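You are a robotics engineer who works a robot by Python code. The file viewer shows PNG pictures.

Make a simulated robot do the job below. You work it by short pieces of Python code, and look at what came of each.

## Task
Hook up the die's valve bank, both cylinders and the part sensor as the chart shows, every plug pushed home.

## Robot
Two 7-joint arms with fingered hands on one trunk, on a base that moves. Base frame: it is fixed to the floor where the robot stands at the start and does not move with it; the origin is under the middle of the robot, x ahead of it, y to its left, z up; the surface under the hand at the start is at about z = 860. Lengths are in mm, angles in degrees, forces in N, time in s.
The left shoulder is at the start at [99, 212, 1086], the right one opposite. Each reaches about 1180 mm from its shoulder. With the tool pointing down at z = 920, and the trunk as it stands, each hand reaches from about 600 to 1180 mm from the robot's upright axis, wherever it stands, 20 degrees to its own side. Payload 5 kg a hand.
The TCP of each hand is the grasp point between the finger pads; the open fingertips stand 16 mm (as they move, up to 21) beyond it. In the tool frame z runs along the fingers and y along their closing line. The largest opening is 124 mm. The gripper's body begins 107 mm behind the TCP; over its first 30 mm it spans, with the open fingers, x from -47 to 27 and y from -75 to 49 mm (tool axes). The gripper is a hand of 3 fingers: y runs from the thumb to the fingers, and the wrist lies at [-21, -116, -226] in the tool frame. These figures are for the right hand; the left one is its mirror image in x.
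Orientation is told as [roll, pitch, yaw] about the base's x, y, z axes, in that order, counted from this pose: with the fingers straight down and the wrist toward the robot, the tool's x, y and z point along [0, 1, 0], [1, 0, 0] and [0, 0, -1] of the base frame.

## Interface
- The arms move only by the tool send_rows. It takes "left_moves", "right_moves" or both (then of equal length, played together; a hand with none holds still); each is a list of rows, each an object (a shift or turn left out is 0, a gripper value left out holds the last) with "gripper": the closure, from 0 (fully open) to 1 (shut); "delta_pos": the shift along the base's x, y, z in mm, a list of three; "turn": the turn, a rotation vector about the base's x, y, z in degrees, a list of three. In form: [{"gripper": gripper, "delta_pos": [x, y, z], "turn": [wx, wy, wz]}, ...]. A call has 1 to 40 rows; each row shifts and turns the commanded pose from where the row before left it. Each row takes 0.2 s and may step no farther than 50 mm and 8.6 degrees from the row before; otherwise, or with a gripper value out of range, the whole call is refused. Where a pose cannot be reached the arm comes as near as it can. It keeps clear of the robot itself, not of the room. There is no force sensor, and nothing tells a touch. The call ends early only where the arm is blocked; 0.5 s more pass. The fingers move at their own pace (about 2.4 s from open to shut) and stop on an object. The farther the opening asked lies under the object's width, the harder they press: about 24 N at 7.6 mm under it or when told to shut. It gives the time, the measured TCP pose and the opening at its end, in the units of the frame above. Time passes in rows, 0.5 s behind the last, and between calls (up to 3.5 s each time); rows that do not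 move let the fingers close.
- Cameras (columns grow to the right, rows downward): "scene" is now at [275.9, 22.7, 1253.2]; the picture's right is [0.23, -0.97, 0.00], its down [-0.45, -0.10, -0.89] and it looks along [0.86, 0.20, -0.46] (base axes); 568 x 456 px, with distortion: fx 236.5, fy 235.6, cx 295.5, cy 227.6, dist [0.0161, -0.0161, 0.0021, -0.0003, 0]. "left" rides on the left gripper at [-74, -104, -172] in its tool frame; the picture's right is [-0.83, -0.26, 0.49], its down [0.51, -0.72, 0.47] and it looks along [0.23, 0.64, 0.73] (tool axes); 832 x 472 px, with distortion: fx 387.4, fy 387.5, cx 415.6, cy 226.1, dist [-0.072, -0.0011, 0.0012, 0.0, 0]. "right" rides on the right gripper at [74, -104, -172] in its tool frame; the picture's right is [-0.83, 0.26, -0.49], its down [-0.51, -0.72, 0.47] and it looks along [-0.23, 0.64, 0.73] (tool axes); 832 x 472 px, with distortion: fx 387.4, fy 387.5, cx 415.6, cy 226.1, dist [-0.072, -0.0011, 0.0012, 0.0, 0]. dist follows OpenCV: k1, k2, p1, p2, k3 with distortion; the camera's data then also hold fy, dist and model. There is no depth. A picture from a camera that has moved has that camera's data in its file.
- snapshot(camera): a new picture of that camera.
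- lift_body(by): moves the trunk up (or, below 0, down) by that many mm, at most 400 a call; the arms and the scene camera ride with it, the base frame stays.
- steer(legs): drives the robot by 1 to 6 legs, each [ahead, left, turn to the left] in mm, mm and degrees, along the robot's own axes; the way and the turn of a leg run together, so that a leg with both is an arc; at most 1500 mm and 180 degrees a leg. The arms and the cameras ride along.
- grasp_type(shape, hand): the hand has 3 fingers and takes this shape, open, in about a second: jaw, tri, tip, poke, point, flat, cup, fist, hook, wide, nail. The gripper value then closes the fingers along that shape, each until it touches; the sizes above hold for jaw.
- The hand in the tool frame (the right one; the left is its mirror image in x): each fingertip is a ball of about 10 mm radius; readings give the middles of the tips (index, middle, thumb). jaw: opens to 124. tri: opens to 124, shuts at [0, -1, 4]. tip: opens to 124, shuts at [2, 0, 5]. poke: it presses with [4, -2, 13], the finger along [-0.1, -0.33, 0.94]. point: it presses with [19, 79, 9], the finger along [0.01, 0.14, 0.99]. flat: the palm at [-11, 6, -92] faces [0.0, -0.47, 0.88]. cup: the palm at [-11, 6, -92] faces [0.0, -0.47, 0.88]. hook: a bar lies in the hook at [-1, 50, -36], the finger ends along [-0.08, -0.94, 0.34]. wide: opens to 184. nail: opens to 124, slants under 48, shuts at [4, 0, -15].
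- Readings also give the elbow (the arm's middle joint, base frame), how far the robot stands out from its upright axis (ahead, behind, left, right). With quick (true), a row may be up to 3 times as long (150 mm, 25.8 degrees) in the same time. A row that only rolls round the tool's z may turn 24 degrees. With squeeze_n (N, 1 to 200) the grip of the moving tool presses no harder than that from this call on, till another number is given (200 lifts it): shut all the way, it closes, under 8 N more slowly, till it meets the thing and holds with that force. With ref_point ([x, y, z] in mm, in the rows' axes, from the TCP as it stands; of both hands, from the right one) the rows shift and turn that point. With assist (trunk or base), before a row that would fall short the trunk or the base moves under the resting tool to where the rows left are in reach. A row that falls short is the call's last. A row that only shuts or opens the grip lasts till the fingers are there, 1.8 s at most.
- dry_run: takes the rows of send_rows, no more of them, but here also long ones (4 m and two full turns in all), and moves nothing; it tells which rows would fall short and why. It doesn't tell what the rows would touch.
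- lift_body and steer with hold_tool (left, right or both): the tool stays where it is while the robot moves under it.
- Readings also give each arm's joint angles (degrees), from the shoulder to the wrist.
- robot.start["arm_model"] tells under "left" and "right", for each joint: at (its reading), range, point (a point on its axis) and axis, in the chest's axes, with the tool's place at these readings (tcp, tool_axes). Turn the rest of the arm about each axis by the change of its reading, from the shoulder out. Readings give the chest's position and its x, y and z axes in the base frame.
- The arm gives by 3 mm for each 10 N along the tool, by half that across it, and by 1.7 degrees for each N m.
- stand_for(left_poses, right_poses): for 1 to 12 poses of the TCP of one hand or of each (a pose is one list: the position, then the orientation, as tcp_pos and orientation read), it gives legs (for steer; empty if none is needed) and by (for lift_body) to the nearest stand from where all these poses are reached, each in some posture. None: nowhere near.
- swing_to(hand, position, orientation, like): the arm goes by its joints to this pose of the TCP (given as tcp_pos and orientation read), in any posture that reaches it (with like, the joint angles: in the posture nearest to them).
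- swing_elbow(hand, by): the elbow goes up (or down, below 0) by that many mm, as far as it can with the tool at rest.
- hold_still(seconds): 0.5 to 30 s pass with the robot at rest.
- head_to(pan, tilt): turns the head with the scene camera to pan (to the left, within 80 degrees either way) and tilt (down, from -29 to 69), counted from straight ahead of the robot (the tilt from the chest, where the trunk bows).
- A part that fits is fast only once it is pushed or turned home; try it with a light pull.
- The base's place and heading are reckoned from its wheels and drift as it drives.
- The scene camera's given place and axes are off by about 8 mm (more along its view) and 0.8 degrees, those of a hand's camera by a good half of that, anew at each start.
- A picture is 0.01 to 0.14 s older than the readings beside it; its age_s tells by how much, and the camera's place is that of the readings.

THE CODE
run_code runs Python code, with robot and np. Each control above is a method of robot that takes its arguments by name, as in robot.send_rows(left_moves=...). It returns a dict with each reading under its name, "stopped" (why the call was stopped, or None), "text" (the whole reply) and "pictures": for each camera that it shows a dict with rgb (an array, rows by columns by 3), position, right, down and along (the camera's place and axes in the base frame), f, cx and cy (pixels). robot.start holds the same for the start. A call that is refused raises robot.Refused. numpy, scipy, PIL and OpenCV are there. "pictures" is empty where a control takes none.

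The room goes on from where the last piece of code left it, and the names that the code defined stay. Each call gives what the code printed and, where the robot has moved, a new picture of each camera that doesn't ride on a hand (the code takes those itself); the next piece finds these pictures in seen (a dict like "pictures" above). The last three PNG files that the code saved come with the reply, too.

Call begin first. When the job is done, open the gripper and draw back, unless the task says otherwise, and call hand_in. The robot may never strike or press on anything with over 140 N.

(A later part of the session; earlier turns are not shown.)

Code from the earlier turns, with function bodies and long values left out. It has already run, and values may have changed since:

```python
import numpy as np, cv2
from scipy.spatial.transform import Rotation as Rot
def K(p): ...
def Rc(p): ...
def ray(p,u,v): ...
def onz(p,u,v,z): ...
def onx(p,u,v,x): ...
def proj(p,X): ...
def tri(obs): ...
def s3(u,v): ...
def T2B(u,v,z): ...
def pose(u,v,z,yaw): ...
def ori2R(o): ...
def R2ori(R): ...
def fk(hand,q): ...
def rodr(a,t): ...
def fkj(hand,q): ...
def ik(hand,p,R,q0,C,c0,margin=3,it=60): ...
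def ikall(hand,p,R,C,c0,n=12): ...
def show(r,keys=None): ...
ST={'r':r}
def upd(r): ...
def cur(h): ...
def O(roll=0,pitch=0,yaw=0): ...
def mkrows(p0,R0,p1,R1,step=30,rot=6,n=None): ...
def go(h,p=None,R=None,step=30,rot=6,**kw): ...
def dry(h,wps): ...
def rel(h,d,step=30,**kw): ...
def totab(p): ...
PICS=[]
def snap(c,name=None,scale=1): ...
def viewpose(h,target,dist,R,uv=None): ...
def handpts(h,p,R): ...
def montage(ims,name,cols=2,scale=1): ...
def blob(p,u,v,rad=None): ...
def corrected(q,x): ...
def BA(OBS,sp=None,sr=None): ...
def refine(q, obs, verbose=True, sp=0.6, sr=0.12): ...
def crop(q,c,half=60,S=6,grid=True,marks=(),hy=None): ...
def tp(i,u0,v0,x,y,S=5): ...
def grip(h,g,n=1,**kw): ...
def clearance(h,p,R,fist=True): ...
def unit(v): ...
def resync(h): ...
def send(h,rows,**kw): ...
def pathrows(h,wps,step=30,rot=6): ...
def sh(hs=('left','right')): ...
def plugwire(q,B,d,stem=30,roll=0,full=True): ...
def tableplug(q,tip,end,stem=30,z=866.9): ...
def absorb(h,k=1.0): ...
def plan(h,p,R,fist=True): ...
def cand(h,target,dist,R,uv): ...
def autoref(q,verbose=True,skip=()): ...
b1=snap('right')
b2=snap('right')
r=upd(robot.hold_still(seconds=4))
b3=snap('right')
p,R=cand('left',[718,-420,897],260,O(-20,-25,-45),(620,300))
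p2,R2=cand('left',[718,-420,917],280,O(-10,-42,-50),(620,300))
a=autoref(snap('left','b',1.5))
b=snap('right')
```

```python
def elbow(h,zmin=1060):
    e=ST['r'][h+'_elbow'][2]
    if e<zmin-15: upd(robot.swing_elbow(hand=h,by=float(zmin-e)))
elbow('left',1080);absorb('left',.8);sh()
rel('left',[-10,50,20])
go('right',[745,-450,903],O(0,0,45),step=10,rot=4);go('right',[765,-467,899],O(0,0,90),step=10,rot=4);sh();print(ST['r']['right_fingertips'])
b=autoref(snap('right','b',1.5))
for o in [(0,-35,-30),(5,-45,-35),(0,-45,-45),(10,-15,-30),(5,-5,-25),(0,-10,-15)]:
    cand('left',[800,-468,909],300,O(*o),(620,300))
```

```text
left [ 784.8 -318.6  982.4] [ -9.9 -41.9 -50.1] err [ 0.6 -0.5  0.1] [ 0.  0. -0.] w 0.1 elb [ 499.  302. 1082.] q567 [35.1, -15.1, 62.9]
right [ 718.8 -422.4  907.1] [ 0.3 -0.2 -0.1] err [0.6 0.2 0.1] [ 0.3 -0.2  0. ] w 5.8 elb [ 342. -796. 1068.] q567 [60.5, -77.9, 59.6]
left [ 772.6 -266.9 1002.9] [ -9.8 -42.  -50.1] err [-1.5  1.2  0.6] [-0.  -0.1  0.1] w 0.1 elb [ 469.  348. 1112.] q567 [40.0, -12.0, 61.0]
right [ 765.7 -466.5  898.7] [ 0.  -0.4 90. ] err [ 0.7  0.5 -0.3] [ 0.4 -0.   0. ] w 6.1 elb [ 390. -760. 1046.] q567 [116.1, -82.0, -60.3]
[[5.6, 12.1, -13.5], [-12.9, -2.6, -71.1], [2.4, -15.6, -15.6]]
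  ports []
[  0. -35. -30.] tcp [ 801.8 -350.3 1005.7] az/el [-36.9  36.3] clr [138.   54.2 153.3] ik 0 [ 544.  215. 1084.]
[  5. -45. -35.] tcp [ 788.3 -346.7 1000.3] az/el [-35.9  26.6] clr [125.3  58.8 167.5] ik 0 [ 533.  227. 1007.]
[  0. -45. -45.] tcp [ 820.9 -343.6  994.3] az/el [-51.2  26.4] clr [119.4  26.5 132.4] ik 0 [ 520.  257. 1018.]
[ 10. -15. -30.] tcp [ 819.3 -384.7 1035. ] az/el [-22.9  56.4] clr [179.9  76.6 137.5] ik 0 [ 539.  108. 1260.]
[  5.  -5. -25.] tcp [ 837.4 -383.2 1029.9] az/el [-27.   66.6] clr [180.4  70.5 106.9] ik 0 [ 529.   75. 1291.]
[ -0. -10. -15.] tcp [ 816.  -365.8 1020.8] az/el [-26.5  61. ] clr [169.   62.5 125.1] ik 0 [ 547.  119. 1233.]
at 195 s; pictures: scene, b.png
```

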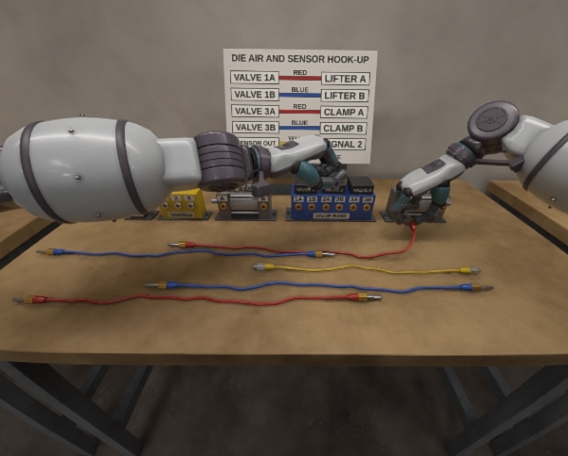

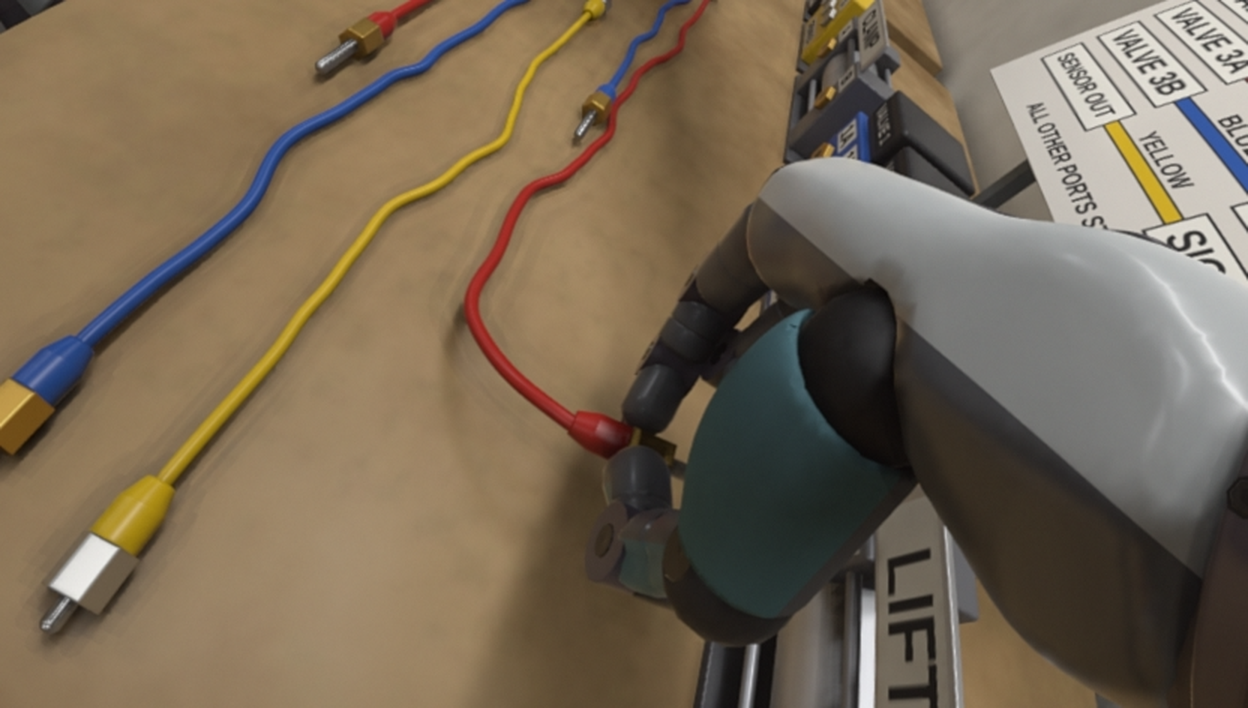

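```python
T=np.array([800,-468,909.])
ims=[];V=[]
for o,dist,uv in [((0,-45,-45),300,(620,300)),((5,-40,-22),300,(620,300)),((-10,-35,-60),340,(620,320))]:
    p,R=cand('left',T,dist,O(*o),uv)
    assert clearance('left',p,R).min()>12
    go('left',p,R);elbow('left');sh();q=autoref(snap('left'));V.append(q)
    ims.append(crop(q,proj(q,T),70,6,hy=55))
montage(ims,'a',2)
```

```text
[  0. -45. -45.] tcp [ 820.9 -343.6  994.3] az/el [-51.2  26.4] clr [119.4  26.5 132.4] ik 0 [ 520.  257. 1018.]
left [ 819.9 -344.8  994.8] [  0.2 -44.9 -45.2] err [-1.  -1.2  0.5] [ 0.2 -0.  -0.1] w 0.1 elb [ 522.  260. 1062.] q567 [15.0, -32.3, 74.1]
right [ 766.2 -466.9  898.9] [ 0.1 -0.2 89.8] err [ 1.2  0.1 -0.1] [ 0.2  0.1 -0.2] w 6.1 elb [ 389. -764. 1043.] q567 [116.0, -81.9, -60.3]
pic 46 n 2 corr [0.38, 0.16, -1.06, -0.05, 0.04, -0.12] maxres 0.1
  ports ['3A', '3B']
[  5. -40. -22.] tcp [ 768.9 -355.5 1006.9] az/el [-22.9  31.6] clr [135.5  76.9 187. ] ik 0 [ 558.  176. 1082.]
left [ 767.  -355.3 1007. ] [  4.9 -40.1 -21.8] err [-1.9  0.2  0.1] [-0.1 -0.1  0.1] w 0.1 elb [ 557.  175. 1082.] q567 [14.2, -78.8, 80.6]
right [ 766.3 -466.4  898.9] [ 0.1 -0.2 89.8] err [ 1.3  0.6 -0.1] [ 0.2  0.1 -0.2] w 6.1 elb [ 392. -765. 1046.] q567 [116.0, -81.9, -60.3]
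pic 47 n 3 corr [-0.21, 0.67, 0.06, -0.13, -0.05, -0.03] maxres 0.04
  ports ['2B', '3A', '3B']
[-10. -35. -60.] tcp [ 871.9 -344.6 1023.9] az/el [-77.3  36.9] clr [155.8  45.8  85.8] ik 0 [ 502.  122. 1332.]
left [ 871.1 -345.4 1022.8] [ -9.9 -34.9 -59.7] err [-0.8 -0.8 -1.1] [ 0.1 -0.   0.4] w 0.1 elb [ 496.  117. 1336.] q567 [69.0, 27.7, 65.2]
right [ 766.3 -466.6  898.6] [ 0.1 -0.2 89.8] err [ 1.3  0.4 -0.4] [ 0.2  0.1 -0.2] w 5.8 elb [ 387. -764. 1045.] q567 [116.0, -81.9, -60.2]
pic 48 n 1 corr [0.98, -0.24, -0.18, 0.02, 0.17, -0.08] maxres 0.01
  ports ['3B']
at 201 s; pictures: scene, a.png
```

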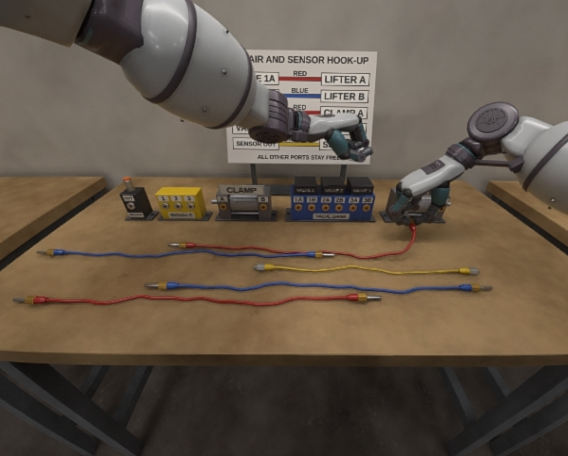

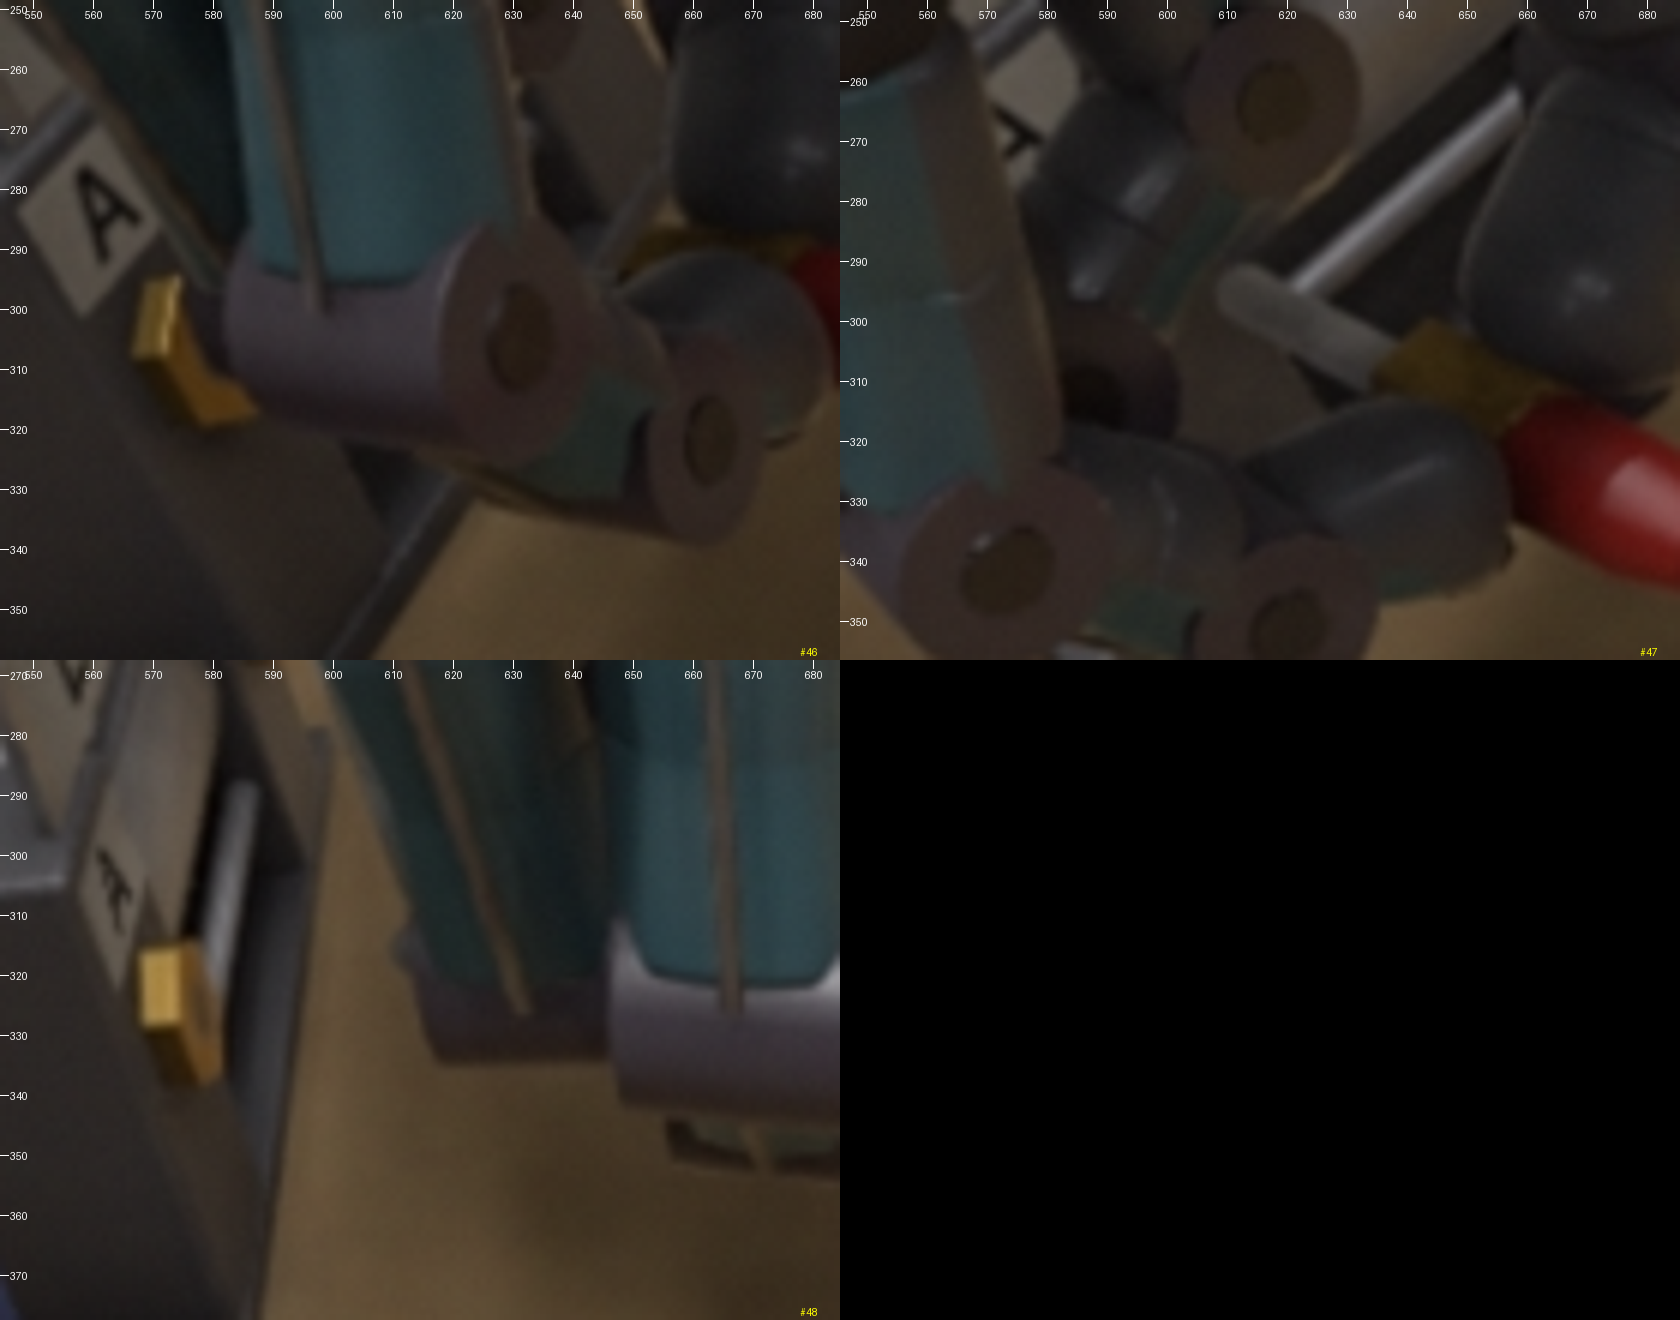

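```python
def axis_from_lines(obs):
    # obs: (q,(u,v),(u,v)) two points on the axis' image (rear, front)
    N=[];b=[]
    for q,p1,p2 in obs:
        o,d1=ray(q,*p1);_,d2=ray(q,*p2);n=unit(np.cross(d1,d2));N.append(n);b.append(n@o)
    N=np.array(N);U,S,Vt=np.linalg.svd(N);d=Vt[-1]
    X=np.linalg.lstsq(np.vstack([N,d]),np.r_[b,0],rcond=None)[0]
    def onaxis(q,uv):
        o,r_=ray(q,*uv);t=np.linalg.lstsq(np.array([d,-r_]).T,o-X,rcond=None)[0];return X+d*t[0]
    A=onaxis(obs[0][0],obs[0][1]);Bp=onaxis(obs[0][0],obs[0][2])
    if (Bp-A)@d<0:d=-d
    return d,onaxis,np.degrees(np.arcsin(min(1,S[1]/S[0])))*2
def intool(h,q,X,d=None):
    p,R=q['pose'][h];return R.T@(X-p) if d is None else (R.T@(X-p),R.T@d)
for i in (44,45):refine(PICS[i],[])
d,oa,c=axis_from_lines([(PICS[44],(381,282.5),(456,313.5)),(PICS[43],(617,334),(633,272))])
B=oa(PICS[44],(447.5,309));print(B,d*100,c,intool('right',PICS[44],B),intool('right',PICS[44],B,d)[1]*100)
d,oa,c=axis_from_lines([(PICS[45],(381,282.5),(456,313.5)),(PICS[47],(684,335),(612,294.5))])
B=oa(PICS[45],(447.5,309));print(B,d*100,c,intool('right',PICS[45],B),intool('right',PICS[45],B,d)[1]*100)
montage([crop(q,proj(q,B),70,6,hy=55,marks=plugwire(q,B,d)) for q in (PICS[45],PICS[47],PICS[48],PICS[46])],'a')
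```

```text
[ 716.4 -432.   915.4] [-37.5 -53.   76.1] 2.2913685290516304 [-9.5 -2.3 -8.4] [-52.6 -37.2 -76.5]
[ 776.7 -467.8  910.5] [97.1 -1.6 23.7] 64.98177285437993 [-11.   -1.2 -11.9] [-97.1  -1.5 -23.7]
at 201 s; pictures: a.png
```

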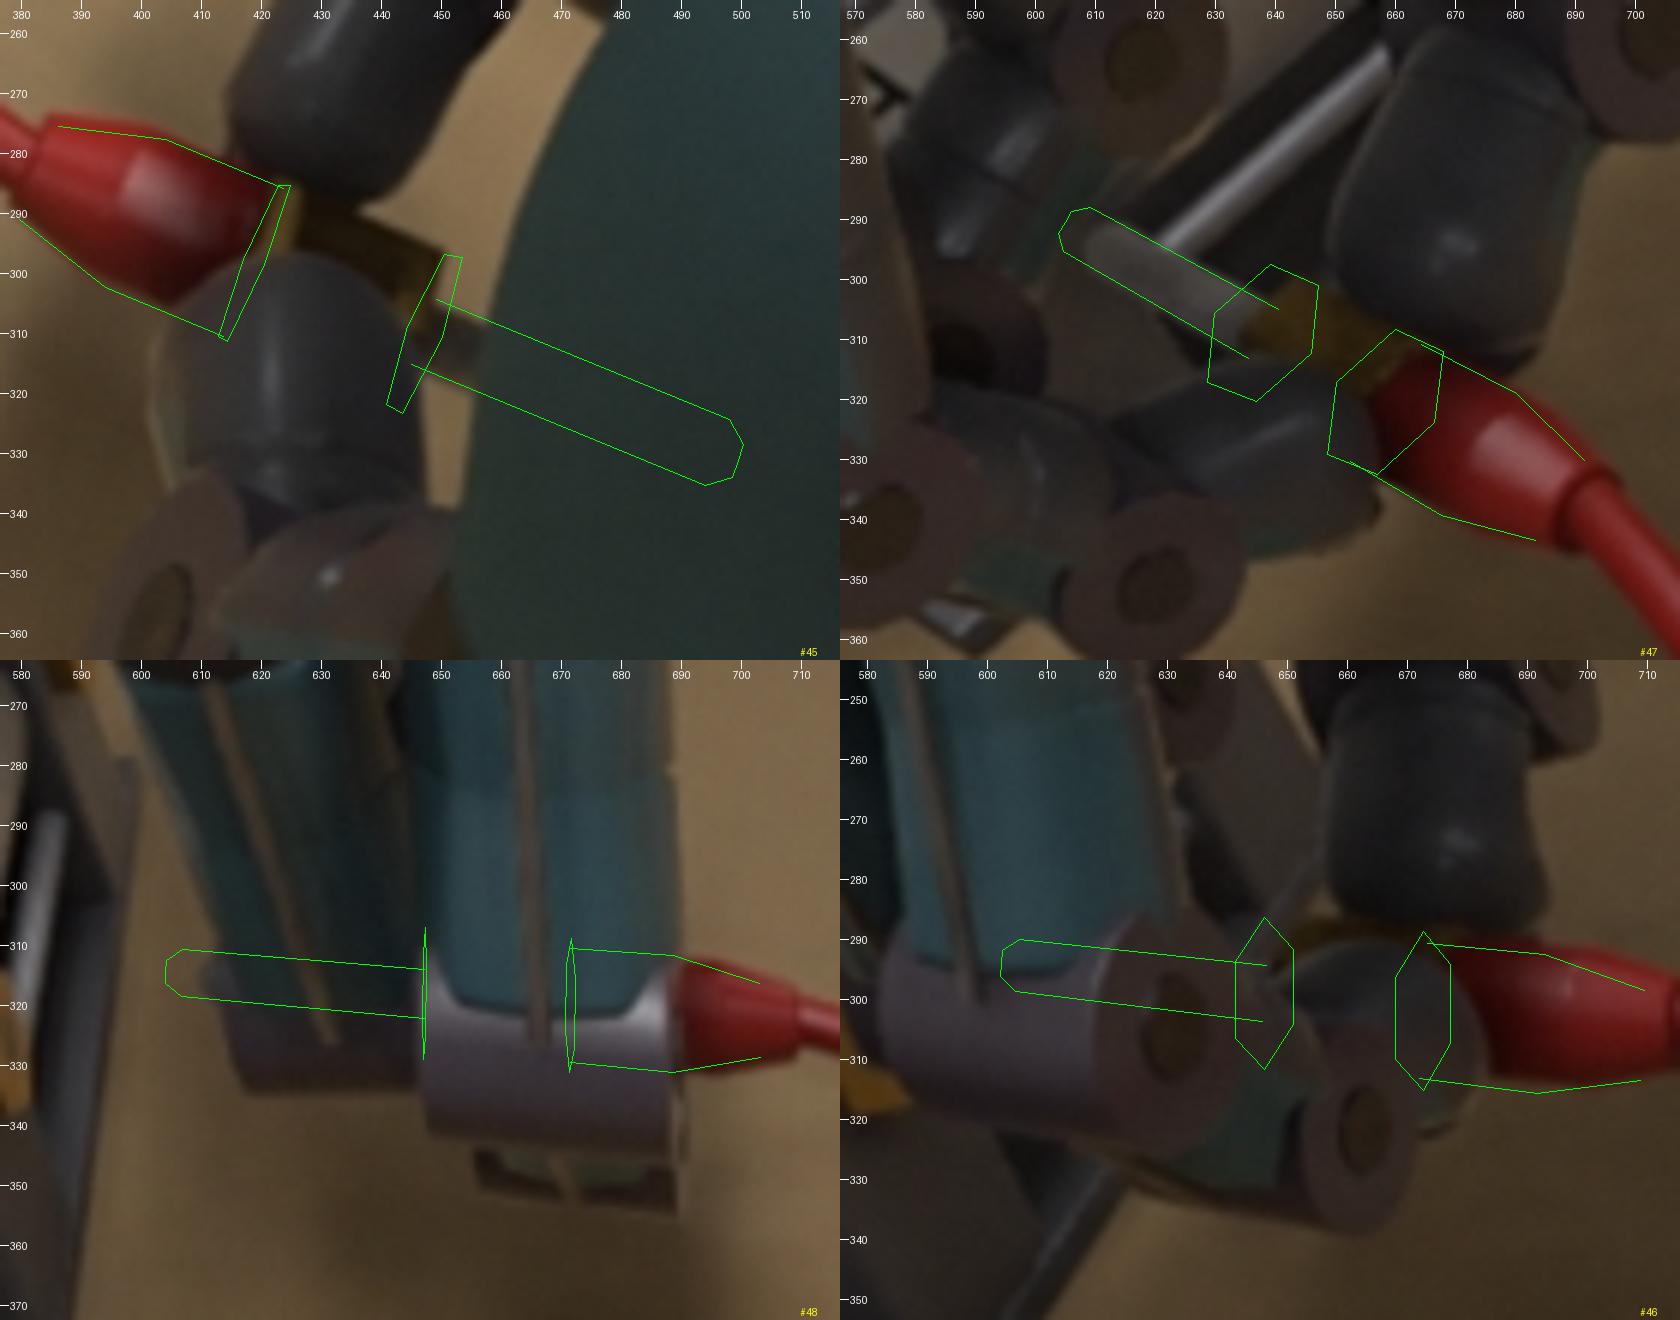

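```python
p,R=cand('left',[750,-468,880],320,O(-10,-35,-50),(620,320))
go('left',p+[-20,30,10],R);sh('left')
go('right',[750,-467,870],step=8);go('right',[750,-467,857],step=4);sh('right')
r=grip('right',.78,2);sh('right')
rel('right',[0,0,30],step=10)
b=autoref(snap('right'));a=autoref(snap('left','b',1.5))
montage([crop(q,proj(q,[750,-468,867]),80,6,hy=55) for q in (b,a)],'a')
```

```text
[-10. -35. -50.] tcp [ 805.6 -348.8  982.9] az/el [-67.3  36.9] clr [114.8  29.1 132.4] ik 0 [ 487.  148. 1346.]
left [ 783.7 -319.1  991.7] [ -9.9 -35.  -50.1] err [-1.9 -0.3 -1.2] [ 0.1 -0.1 -0. ] w 0.1 elb [ 502.  289. 1137.] q567 [54.4, -17.1, 51.7]
right [ 750.2 -464.4  859.9] [ 0.1 -0.4 90. ] err [0.2 2.6 2.9] [0.4 0.1 0. ] w 5.7 elb [ 375. -768. 1033.] q567 [115.2, -78.7, -61.0]
right [ 750.2 -465.3  858.1] [ 0.1 -0.3 89.9] err [0.2 1.7 1.1] [ 0.3  0.1 -0.1] w 29.8 elb [ 374. -772. 1031.] q567 [115.1, -78.6, -61.1]
  ports []
pic 50 n 4 corr [0.39, -0.07, 0.21, -0.04, -0.01, -0.03] maxres 0.09
  ports ['2B', '3A', '3B', 'LA']
at 209 s; pictures: scene, b.png, a.png
```

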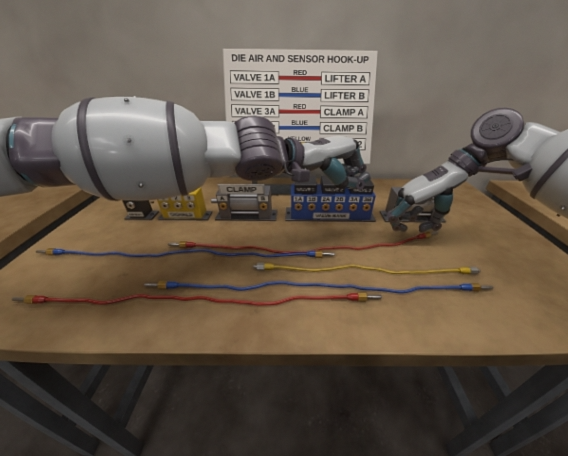

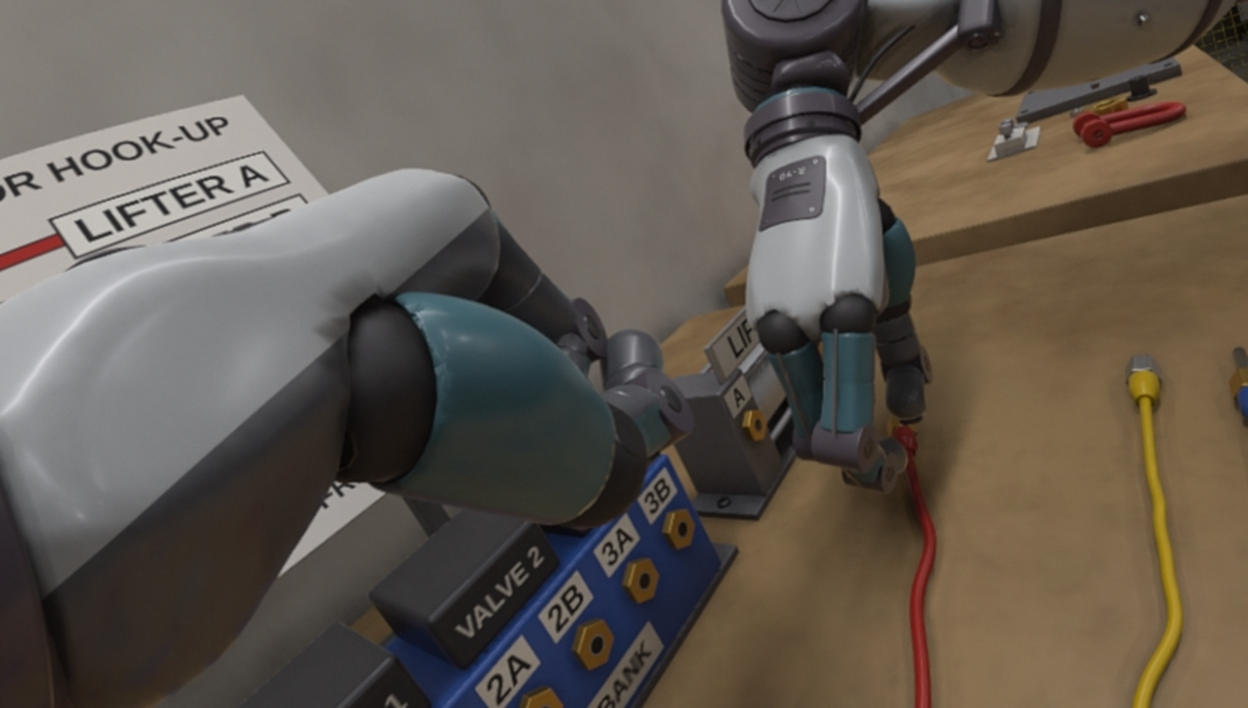

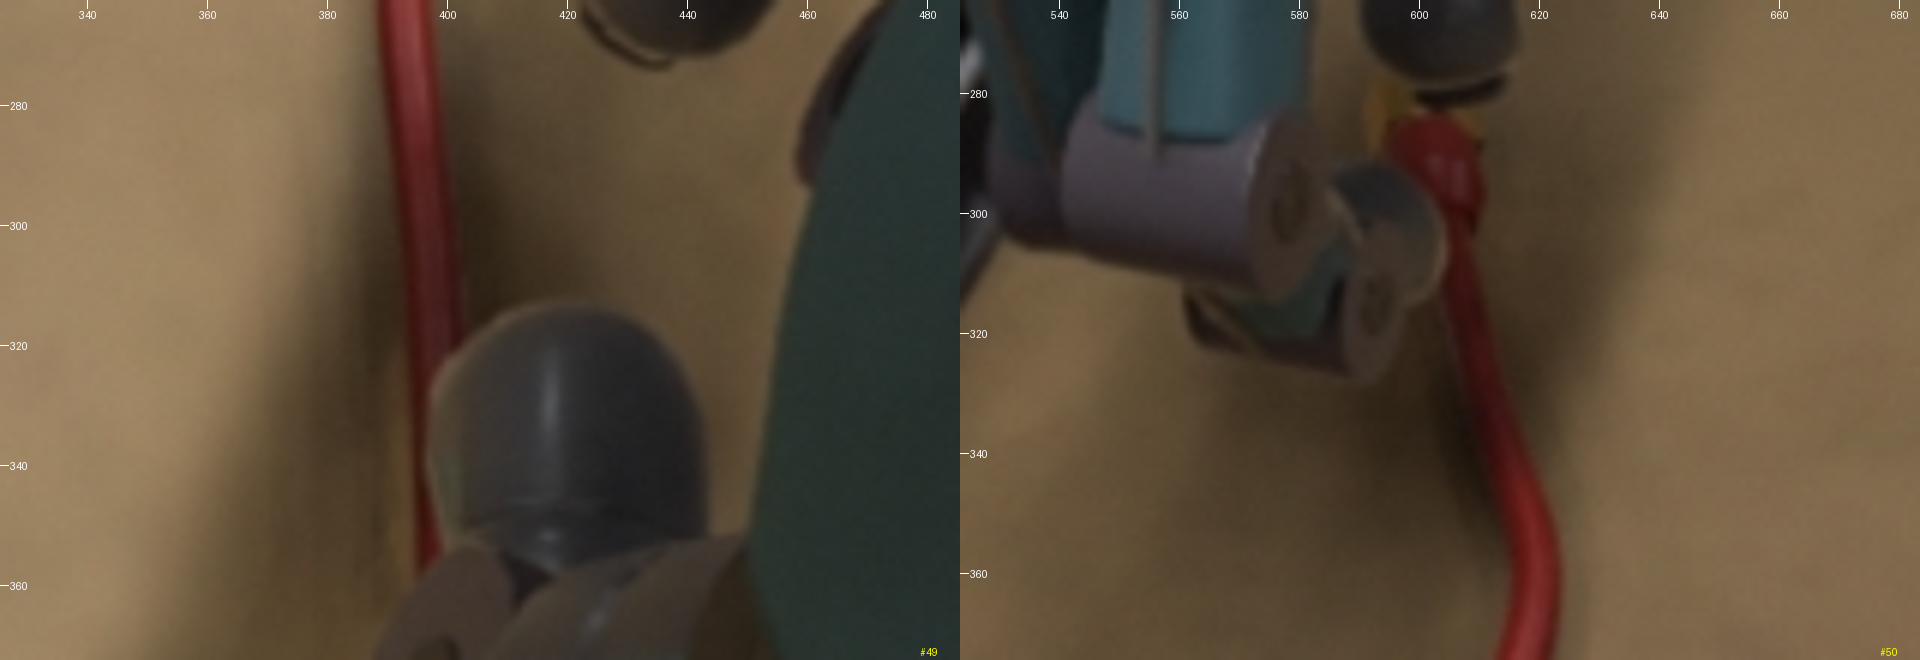

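```python
rel('left',[-30,80,20])
go('right',[740,-490,960],O(0,0,90));go('right',[725,-570,960],O(0,0,0));sh()
b=autoref(snap('right','b'))
montage([crop(b,proj(b,[760,-515,867]),80,6,hy=55)],'a',1)
```

```text
left [ 752.6 -238.4 1014.2] [ -9.8 -35.  -50.1] err [-3.   0.3  1.3] [ 0.1 -0.1  0. ] w 0.1 elb [ 444.  355. 1172.] q567 [64.3, -13.3, 44.7]
right [ 725.5 -570.5  960.3] [ 0.1 -0.2 -0.2] err [ 0.5 -0.5  0.3] [ 0.1 -0.2 -0.2] w 29.2 elb [ 251. -837. 1088.] q567 [71.4, -72.9, 40.7]
pic 51 n 5 corr [-1.22, -0.54, 0.35, -0.01, 0.0, 0.01] maxres 0.17
  ports ['2B', '3A', '3B', 'LA', 'LB']
at 214 s; pictures: scene, b.png, a.png
```

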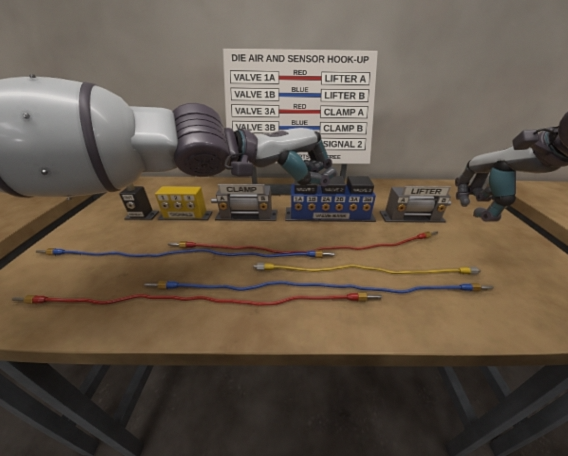

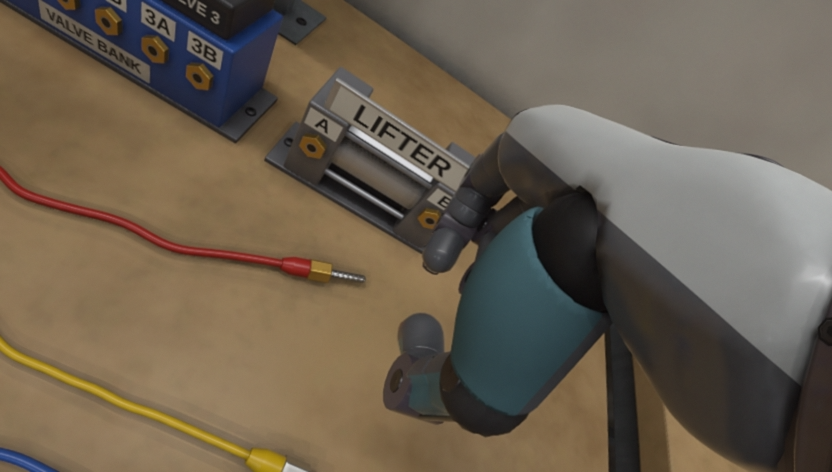

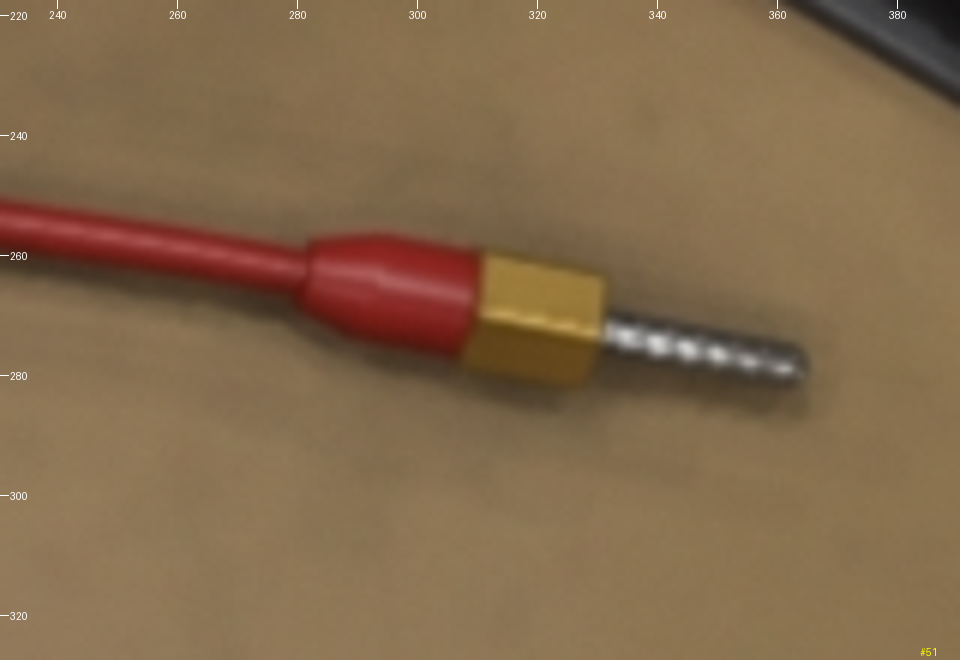

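```python
BR,dR=tableplug(b,(365,278.3),(281,263.5))
G=BR-22*dR;print(G)
n=np.array([-dR[1],dR[0],0]);print(G+73*n+12*dR,G+73*n-12*dR, G+70*n+33*dR)
print(onz(b,265,159,864),onz(b,421,251,864))
```

```text
B [ 768.  -526.6  866.9] dir -69.4 len 65.6
[ 760.3 -506.   866.9]
[ 832.9 -491.6  866.9] [ 824.4 -469.1  866.9] [ 837.4 -512.3  866.9]
[ 833.3 -437.5  864. ] [ 833.4 -593.1  864. ]
at 214 s; pictures: none, as the robot has not moved
```

```python
def graspR(h,d,tilt,rev=False):
    s=(1 if h=='right' else -1)*(-1 if rev else 1)
    d=unit([d[0],d[1],0]);x=-s*d;z=np.array([0,0,-1.]);y=np.cross(z,x)
    t=np.radians(tilt);z2=z*np.cos(t)+d*np.sin(t);return np.array([np.cross(y,z2),y,z2]).T
def PC(h): return np.array([3.8 if h=='right' else -3.8,-1,-15.8])
Rg=graspR('right',dR,15);print(R2ori(Rg))
G=BR-21*dR
grip('right',.8);print(ST['r']['right_gripper_width'],ST['r']['right_fingertips'])
def atpinch(h,G,z,R): return np.array([G[0],G[1],z])-R@PC(h)
go('right',atpinch('right',G-8*n,940,Rg),Rg);sh('right')
go('right',atpinch('right',G-1.5*n,888,Rg),Rg,step=10);sh('right')
b=autoref(snap('right','b'))
montage([crop(b,proj(b,G),100,5,hy=70,marks=plugwire(b,BR,dR))],'a',1)
```

```text
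[-15.    0.   20.6]
26.0 [[5.5, 21.9, -14.9], [-12.8, -4.9, -57.4], [2.4, -23.8, -16.5]]
right [ 756.2 -515.2  923.8] [-14.8  -0.1  20.5] err [-0.6  1.5 -1.9] [ 0.2 -0.  -0.1] w 24.7 elb [ 309. -813. 1078.] q567 [64.3, -70.6, 23.8]
right [ 762.2 -515.1  873.6] [-14.8   0.   20.5] err [-0.7 -0.7 -0.1] [ 0.2  0.1 -0.1] w 24.7 elb [ 309. -814. 1066.] q567 [59.7, -66.3, 25.7]
pic 52 n 1 corr [-0.08, -0.47, -0.25, 0.09, -0.02, -0.0] maxres 0.01
  ports ['3B']
at 219 s; pictures: scene, b.png, a.png
```

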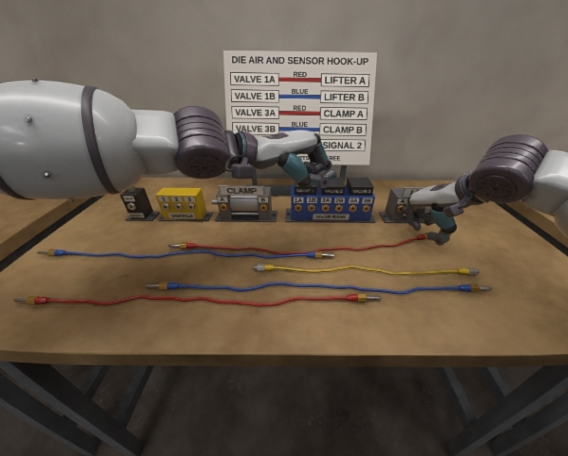

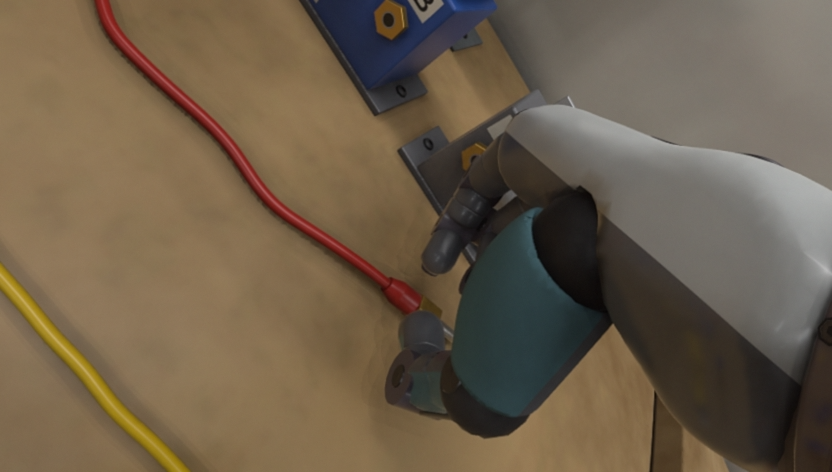

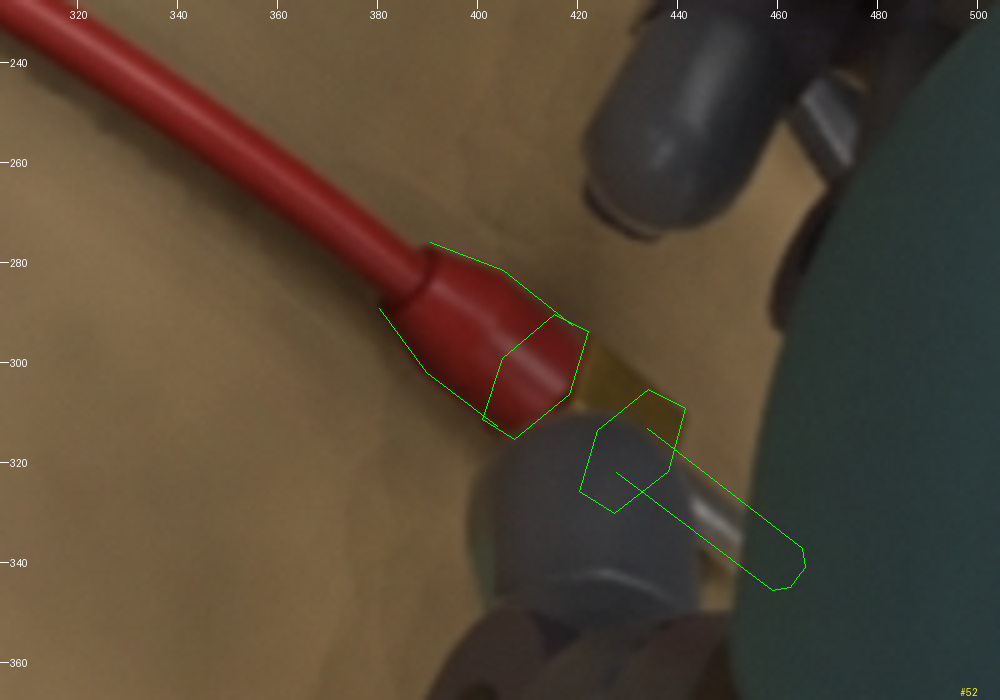

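```python
for z in (874,871,868.5):
    go('right',atpinch('right',G-1*n,z,Rg),Rg,step=5);sh('right')
r=grip('right',1,2,squeeze_n=5);sh('right');print(r['right_fingertips'])
b1=snap('right')
r=grip('right',1,2,squeeze_n=15);sh('right');print(r['right_fingertips'])
b2=snap('right')
r=rel('right',[-6,0,24],step=6);sh('right');print(r['right_fingertips'])
b3=snap('right')
r=rel('right',[-20,10,20],step=8);sh('right');print(r['right_fingertips'])
b4=snap('right')
montage([crop(b,(420,290),70,5,hy=50) for b in (b1,b2,b3,b4)],'a',2)
```

```text
right [ 763.1 -514.   858. ] [-14.8  -0.1  20.6] err [-0.3  0.2 -1.7] [ 0.2 -0.   0. ] w 24.7 elb [ 309. -813. 1061.] q567 [58.4, -65.4, 26.3]
right [ 762.9 -514.4  856.9] [-14.8  -0.1  20.5] err [-0.5 -0.2  0.2] [ 0.2 -0.  -0.1] w 25.1 elb [ 310. -812. 1059.] q567 [58.1, -65.2, 26.5]
right [ 763.4 -514.3  856.8] [-14.8  -0.5  20.4] err [ 0.  -0.1  2.6] [ 0.4 -0.4 -0.2] w 25.8 elb [ 310. -812. 1059.] q567 [57.9, -65.0, 26.6]
right [ 763.9 -512.6  857.9] [-14.7  -0.5  20.5] err [0.5 1.6 3.7] [ 0.5 -0.4 -0.1] w 12.9 elb [ 309. -811. 1060.] q567 [58.0, -65.0, 26.6]
[[5.6, 14.9, -15.5], [-13.4, -4.0, -56.8], [2.5, -18.0, -15.8]]
right [ 763.3 -512.3  856.8] [-14.7  -0.4  20.5] err [-0.1  1.9  2.6] [ 0.4 -0.3 -0.1] w 13.6 elb [ 308. -814. 1058.] q567 [58.0, -65.0, 26.6]
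[[5.9, 15.2, -15.9], [-13.2, -4.5, -61.5], [3.2, -17.0, -16.4]]
right [ 757.4 -514.4  876.8] [-14.9  -0.1  20.5] err [ 0.  -0.2 -1.4] [ 0.1 -0.1 -0.1] w 8.1 elb [ 306. -813. 1063.] q567 [59.8, -67.1, 25.7]
[[4.2, 13.3, -13.7], [-12.6, -3.1, -70.6], [3.4, -15.6, -15.9]]
right [ 737.1 -504.4  896.5] [-14.8  -0.1  20.5] err [-0.2 -0.2 -1.7] [ 0.2 -0.  -0.1] w 8.0 elb [ 299. -819. 1073.] q567 [60.8, -69.3, 27.4]
[[4.2, 13.3, -13.7], [-13.3, -2.7, -71.2], [3.4, -15.6, -15.9]]
at 225 s; pictures: scene, a.png
```

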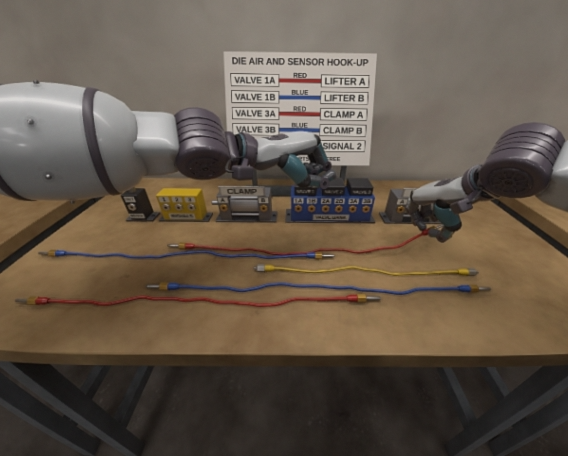

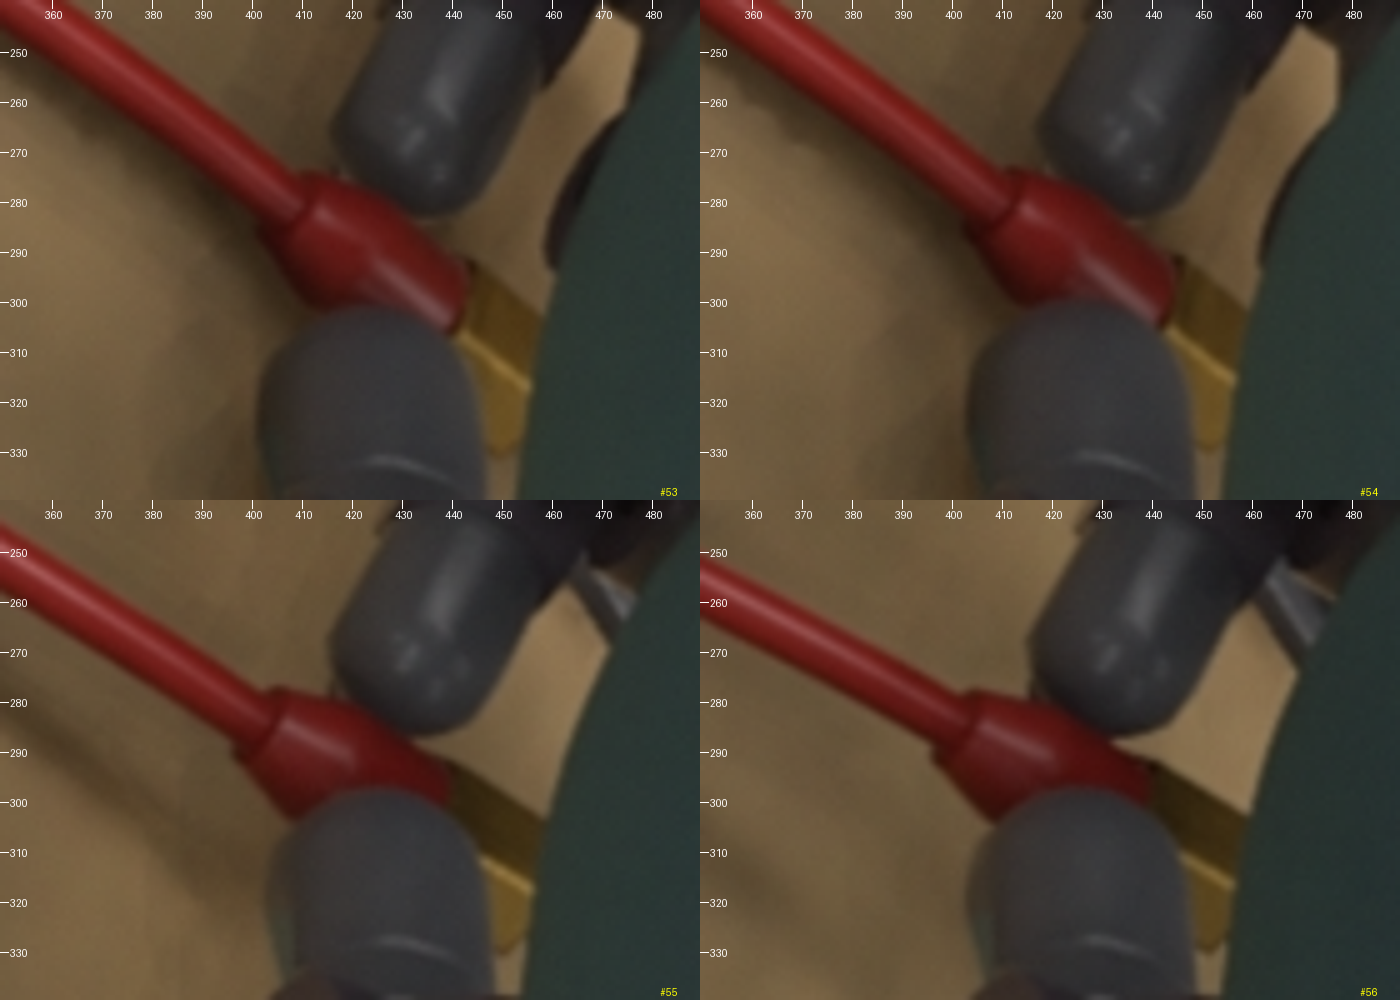

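```python
def insR(h,tilt=0,roll=0,yaw=0):
    R=graspR(h,[1,0,0],tilt)
    return Rot.from_euler('z',yaw,degrees=True).as_matrix()@Rot.from_euler('x',roll,degrees=True).as_matrix()@R
go('right',[750,-480,900],O(-8,0,55),step=10,rot=4);go('right',[764,-467,899],insR('right',3),step=10,rot=4);sh('right');print(ST['r']['right_fingertips'])
b=autoref(snap('right'),False)
T=np.array([805,-468,909.])
ims=[];V=[]
for o,dist,uv in [((5,-42,-15),300,(620,300)),((-10,-38,-62),345,(620,320))]:
    p,R=cand('left',T,dist,O(*o),uv)
    assert clearance('left',p,R).min()>12
    go('left',p,R);elbow('left');sh();q=autoref(snap('left'));V.append(q)
    ims.append(crop(q,proj(q,T-[15,0,0]),70,6,hy=55))
ims.append(crop(b,(420,290),70,6,hy=55))
montage(ims,'a',2)
```

```text
right [ 764.7 -465.5  897.9] [-2.8 -0.3 90.2] err [ 0.7  1.5 -1.1] [0.3 0.2 0.2] w 8.9 elb [ 382. -768. 1054.] q567 [116.2, -78.6, -61.7]
[[6.2, 12.3, -14.5], [-13.3, -2.7, -71.2], [3.4, -15.6, -15.9]]
[  5. -42. -15.] tcp [ 757.2 -359.3 1004.3] az/el [-15.9  29.6] clr [131.5  84.8 197.6] ik 0 [ 565.  144. 1057.]
left [ 754.5 -359.9 1005.2] [  4.8 -42.  -14.9] err [-2.6 -0.7  0.9] [-0.1  0.  -0. ] w 0.1 elb [ 567.  146. 1079.] q567 [10.8, -89.2, 84.1]
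right [ 764.5 -465.7  897.6] [-2.7 -0.4 90.1] err [ 0.5  1.3 -1.4] [0.4 0.3 0.1] w 8.5 elb [ 381. -771. 1058.] q567 [116.6, -78.1, -61.9]
pic 58 n 5 corr [-0.0, 0.12, -0.28, -0.1, -0.06, 0.01] maxres 0.05
  ports ['2A', '2B', '3A', '3B', 'LB']
[-10. -38. -62.] tcp [ 877.6 -337.9 1022.8] az/el [-78.7  34.1] clr [152.6  42.6  80.8] ik 0 [ 515.  155. 1296.]
left [ 875.9 -337.9 1023.2] [ -9.8 -38.3 -61.9] err [-1.7 -0.   0.4] [-0.2 -0.3  0.2] w 0.1 elb [ 512.  157. 1291.] q567 [56.2, 25.2, 68.6]
right [ 764.3 -466.   899.3] [-2.8 -0.4 90.1] err [0.3 1.  0.3] [0.4 0.2 0.1] w 8.3 elb [ 378. -769. 1058.] q567 [116.6, -78.1, -61.9]
  ports []
at 235 s; pictures: scene, a.png
```

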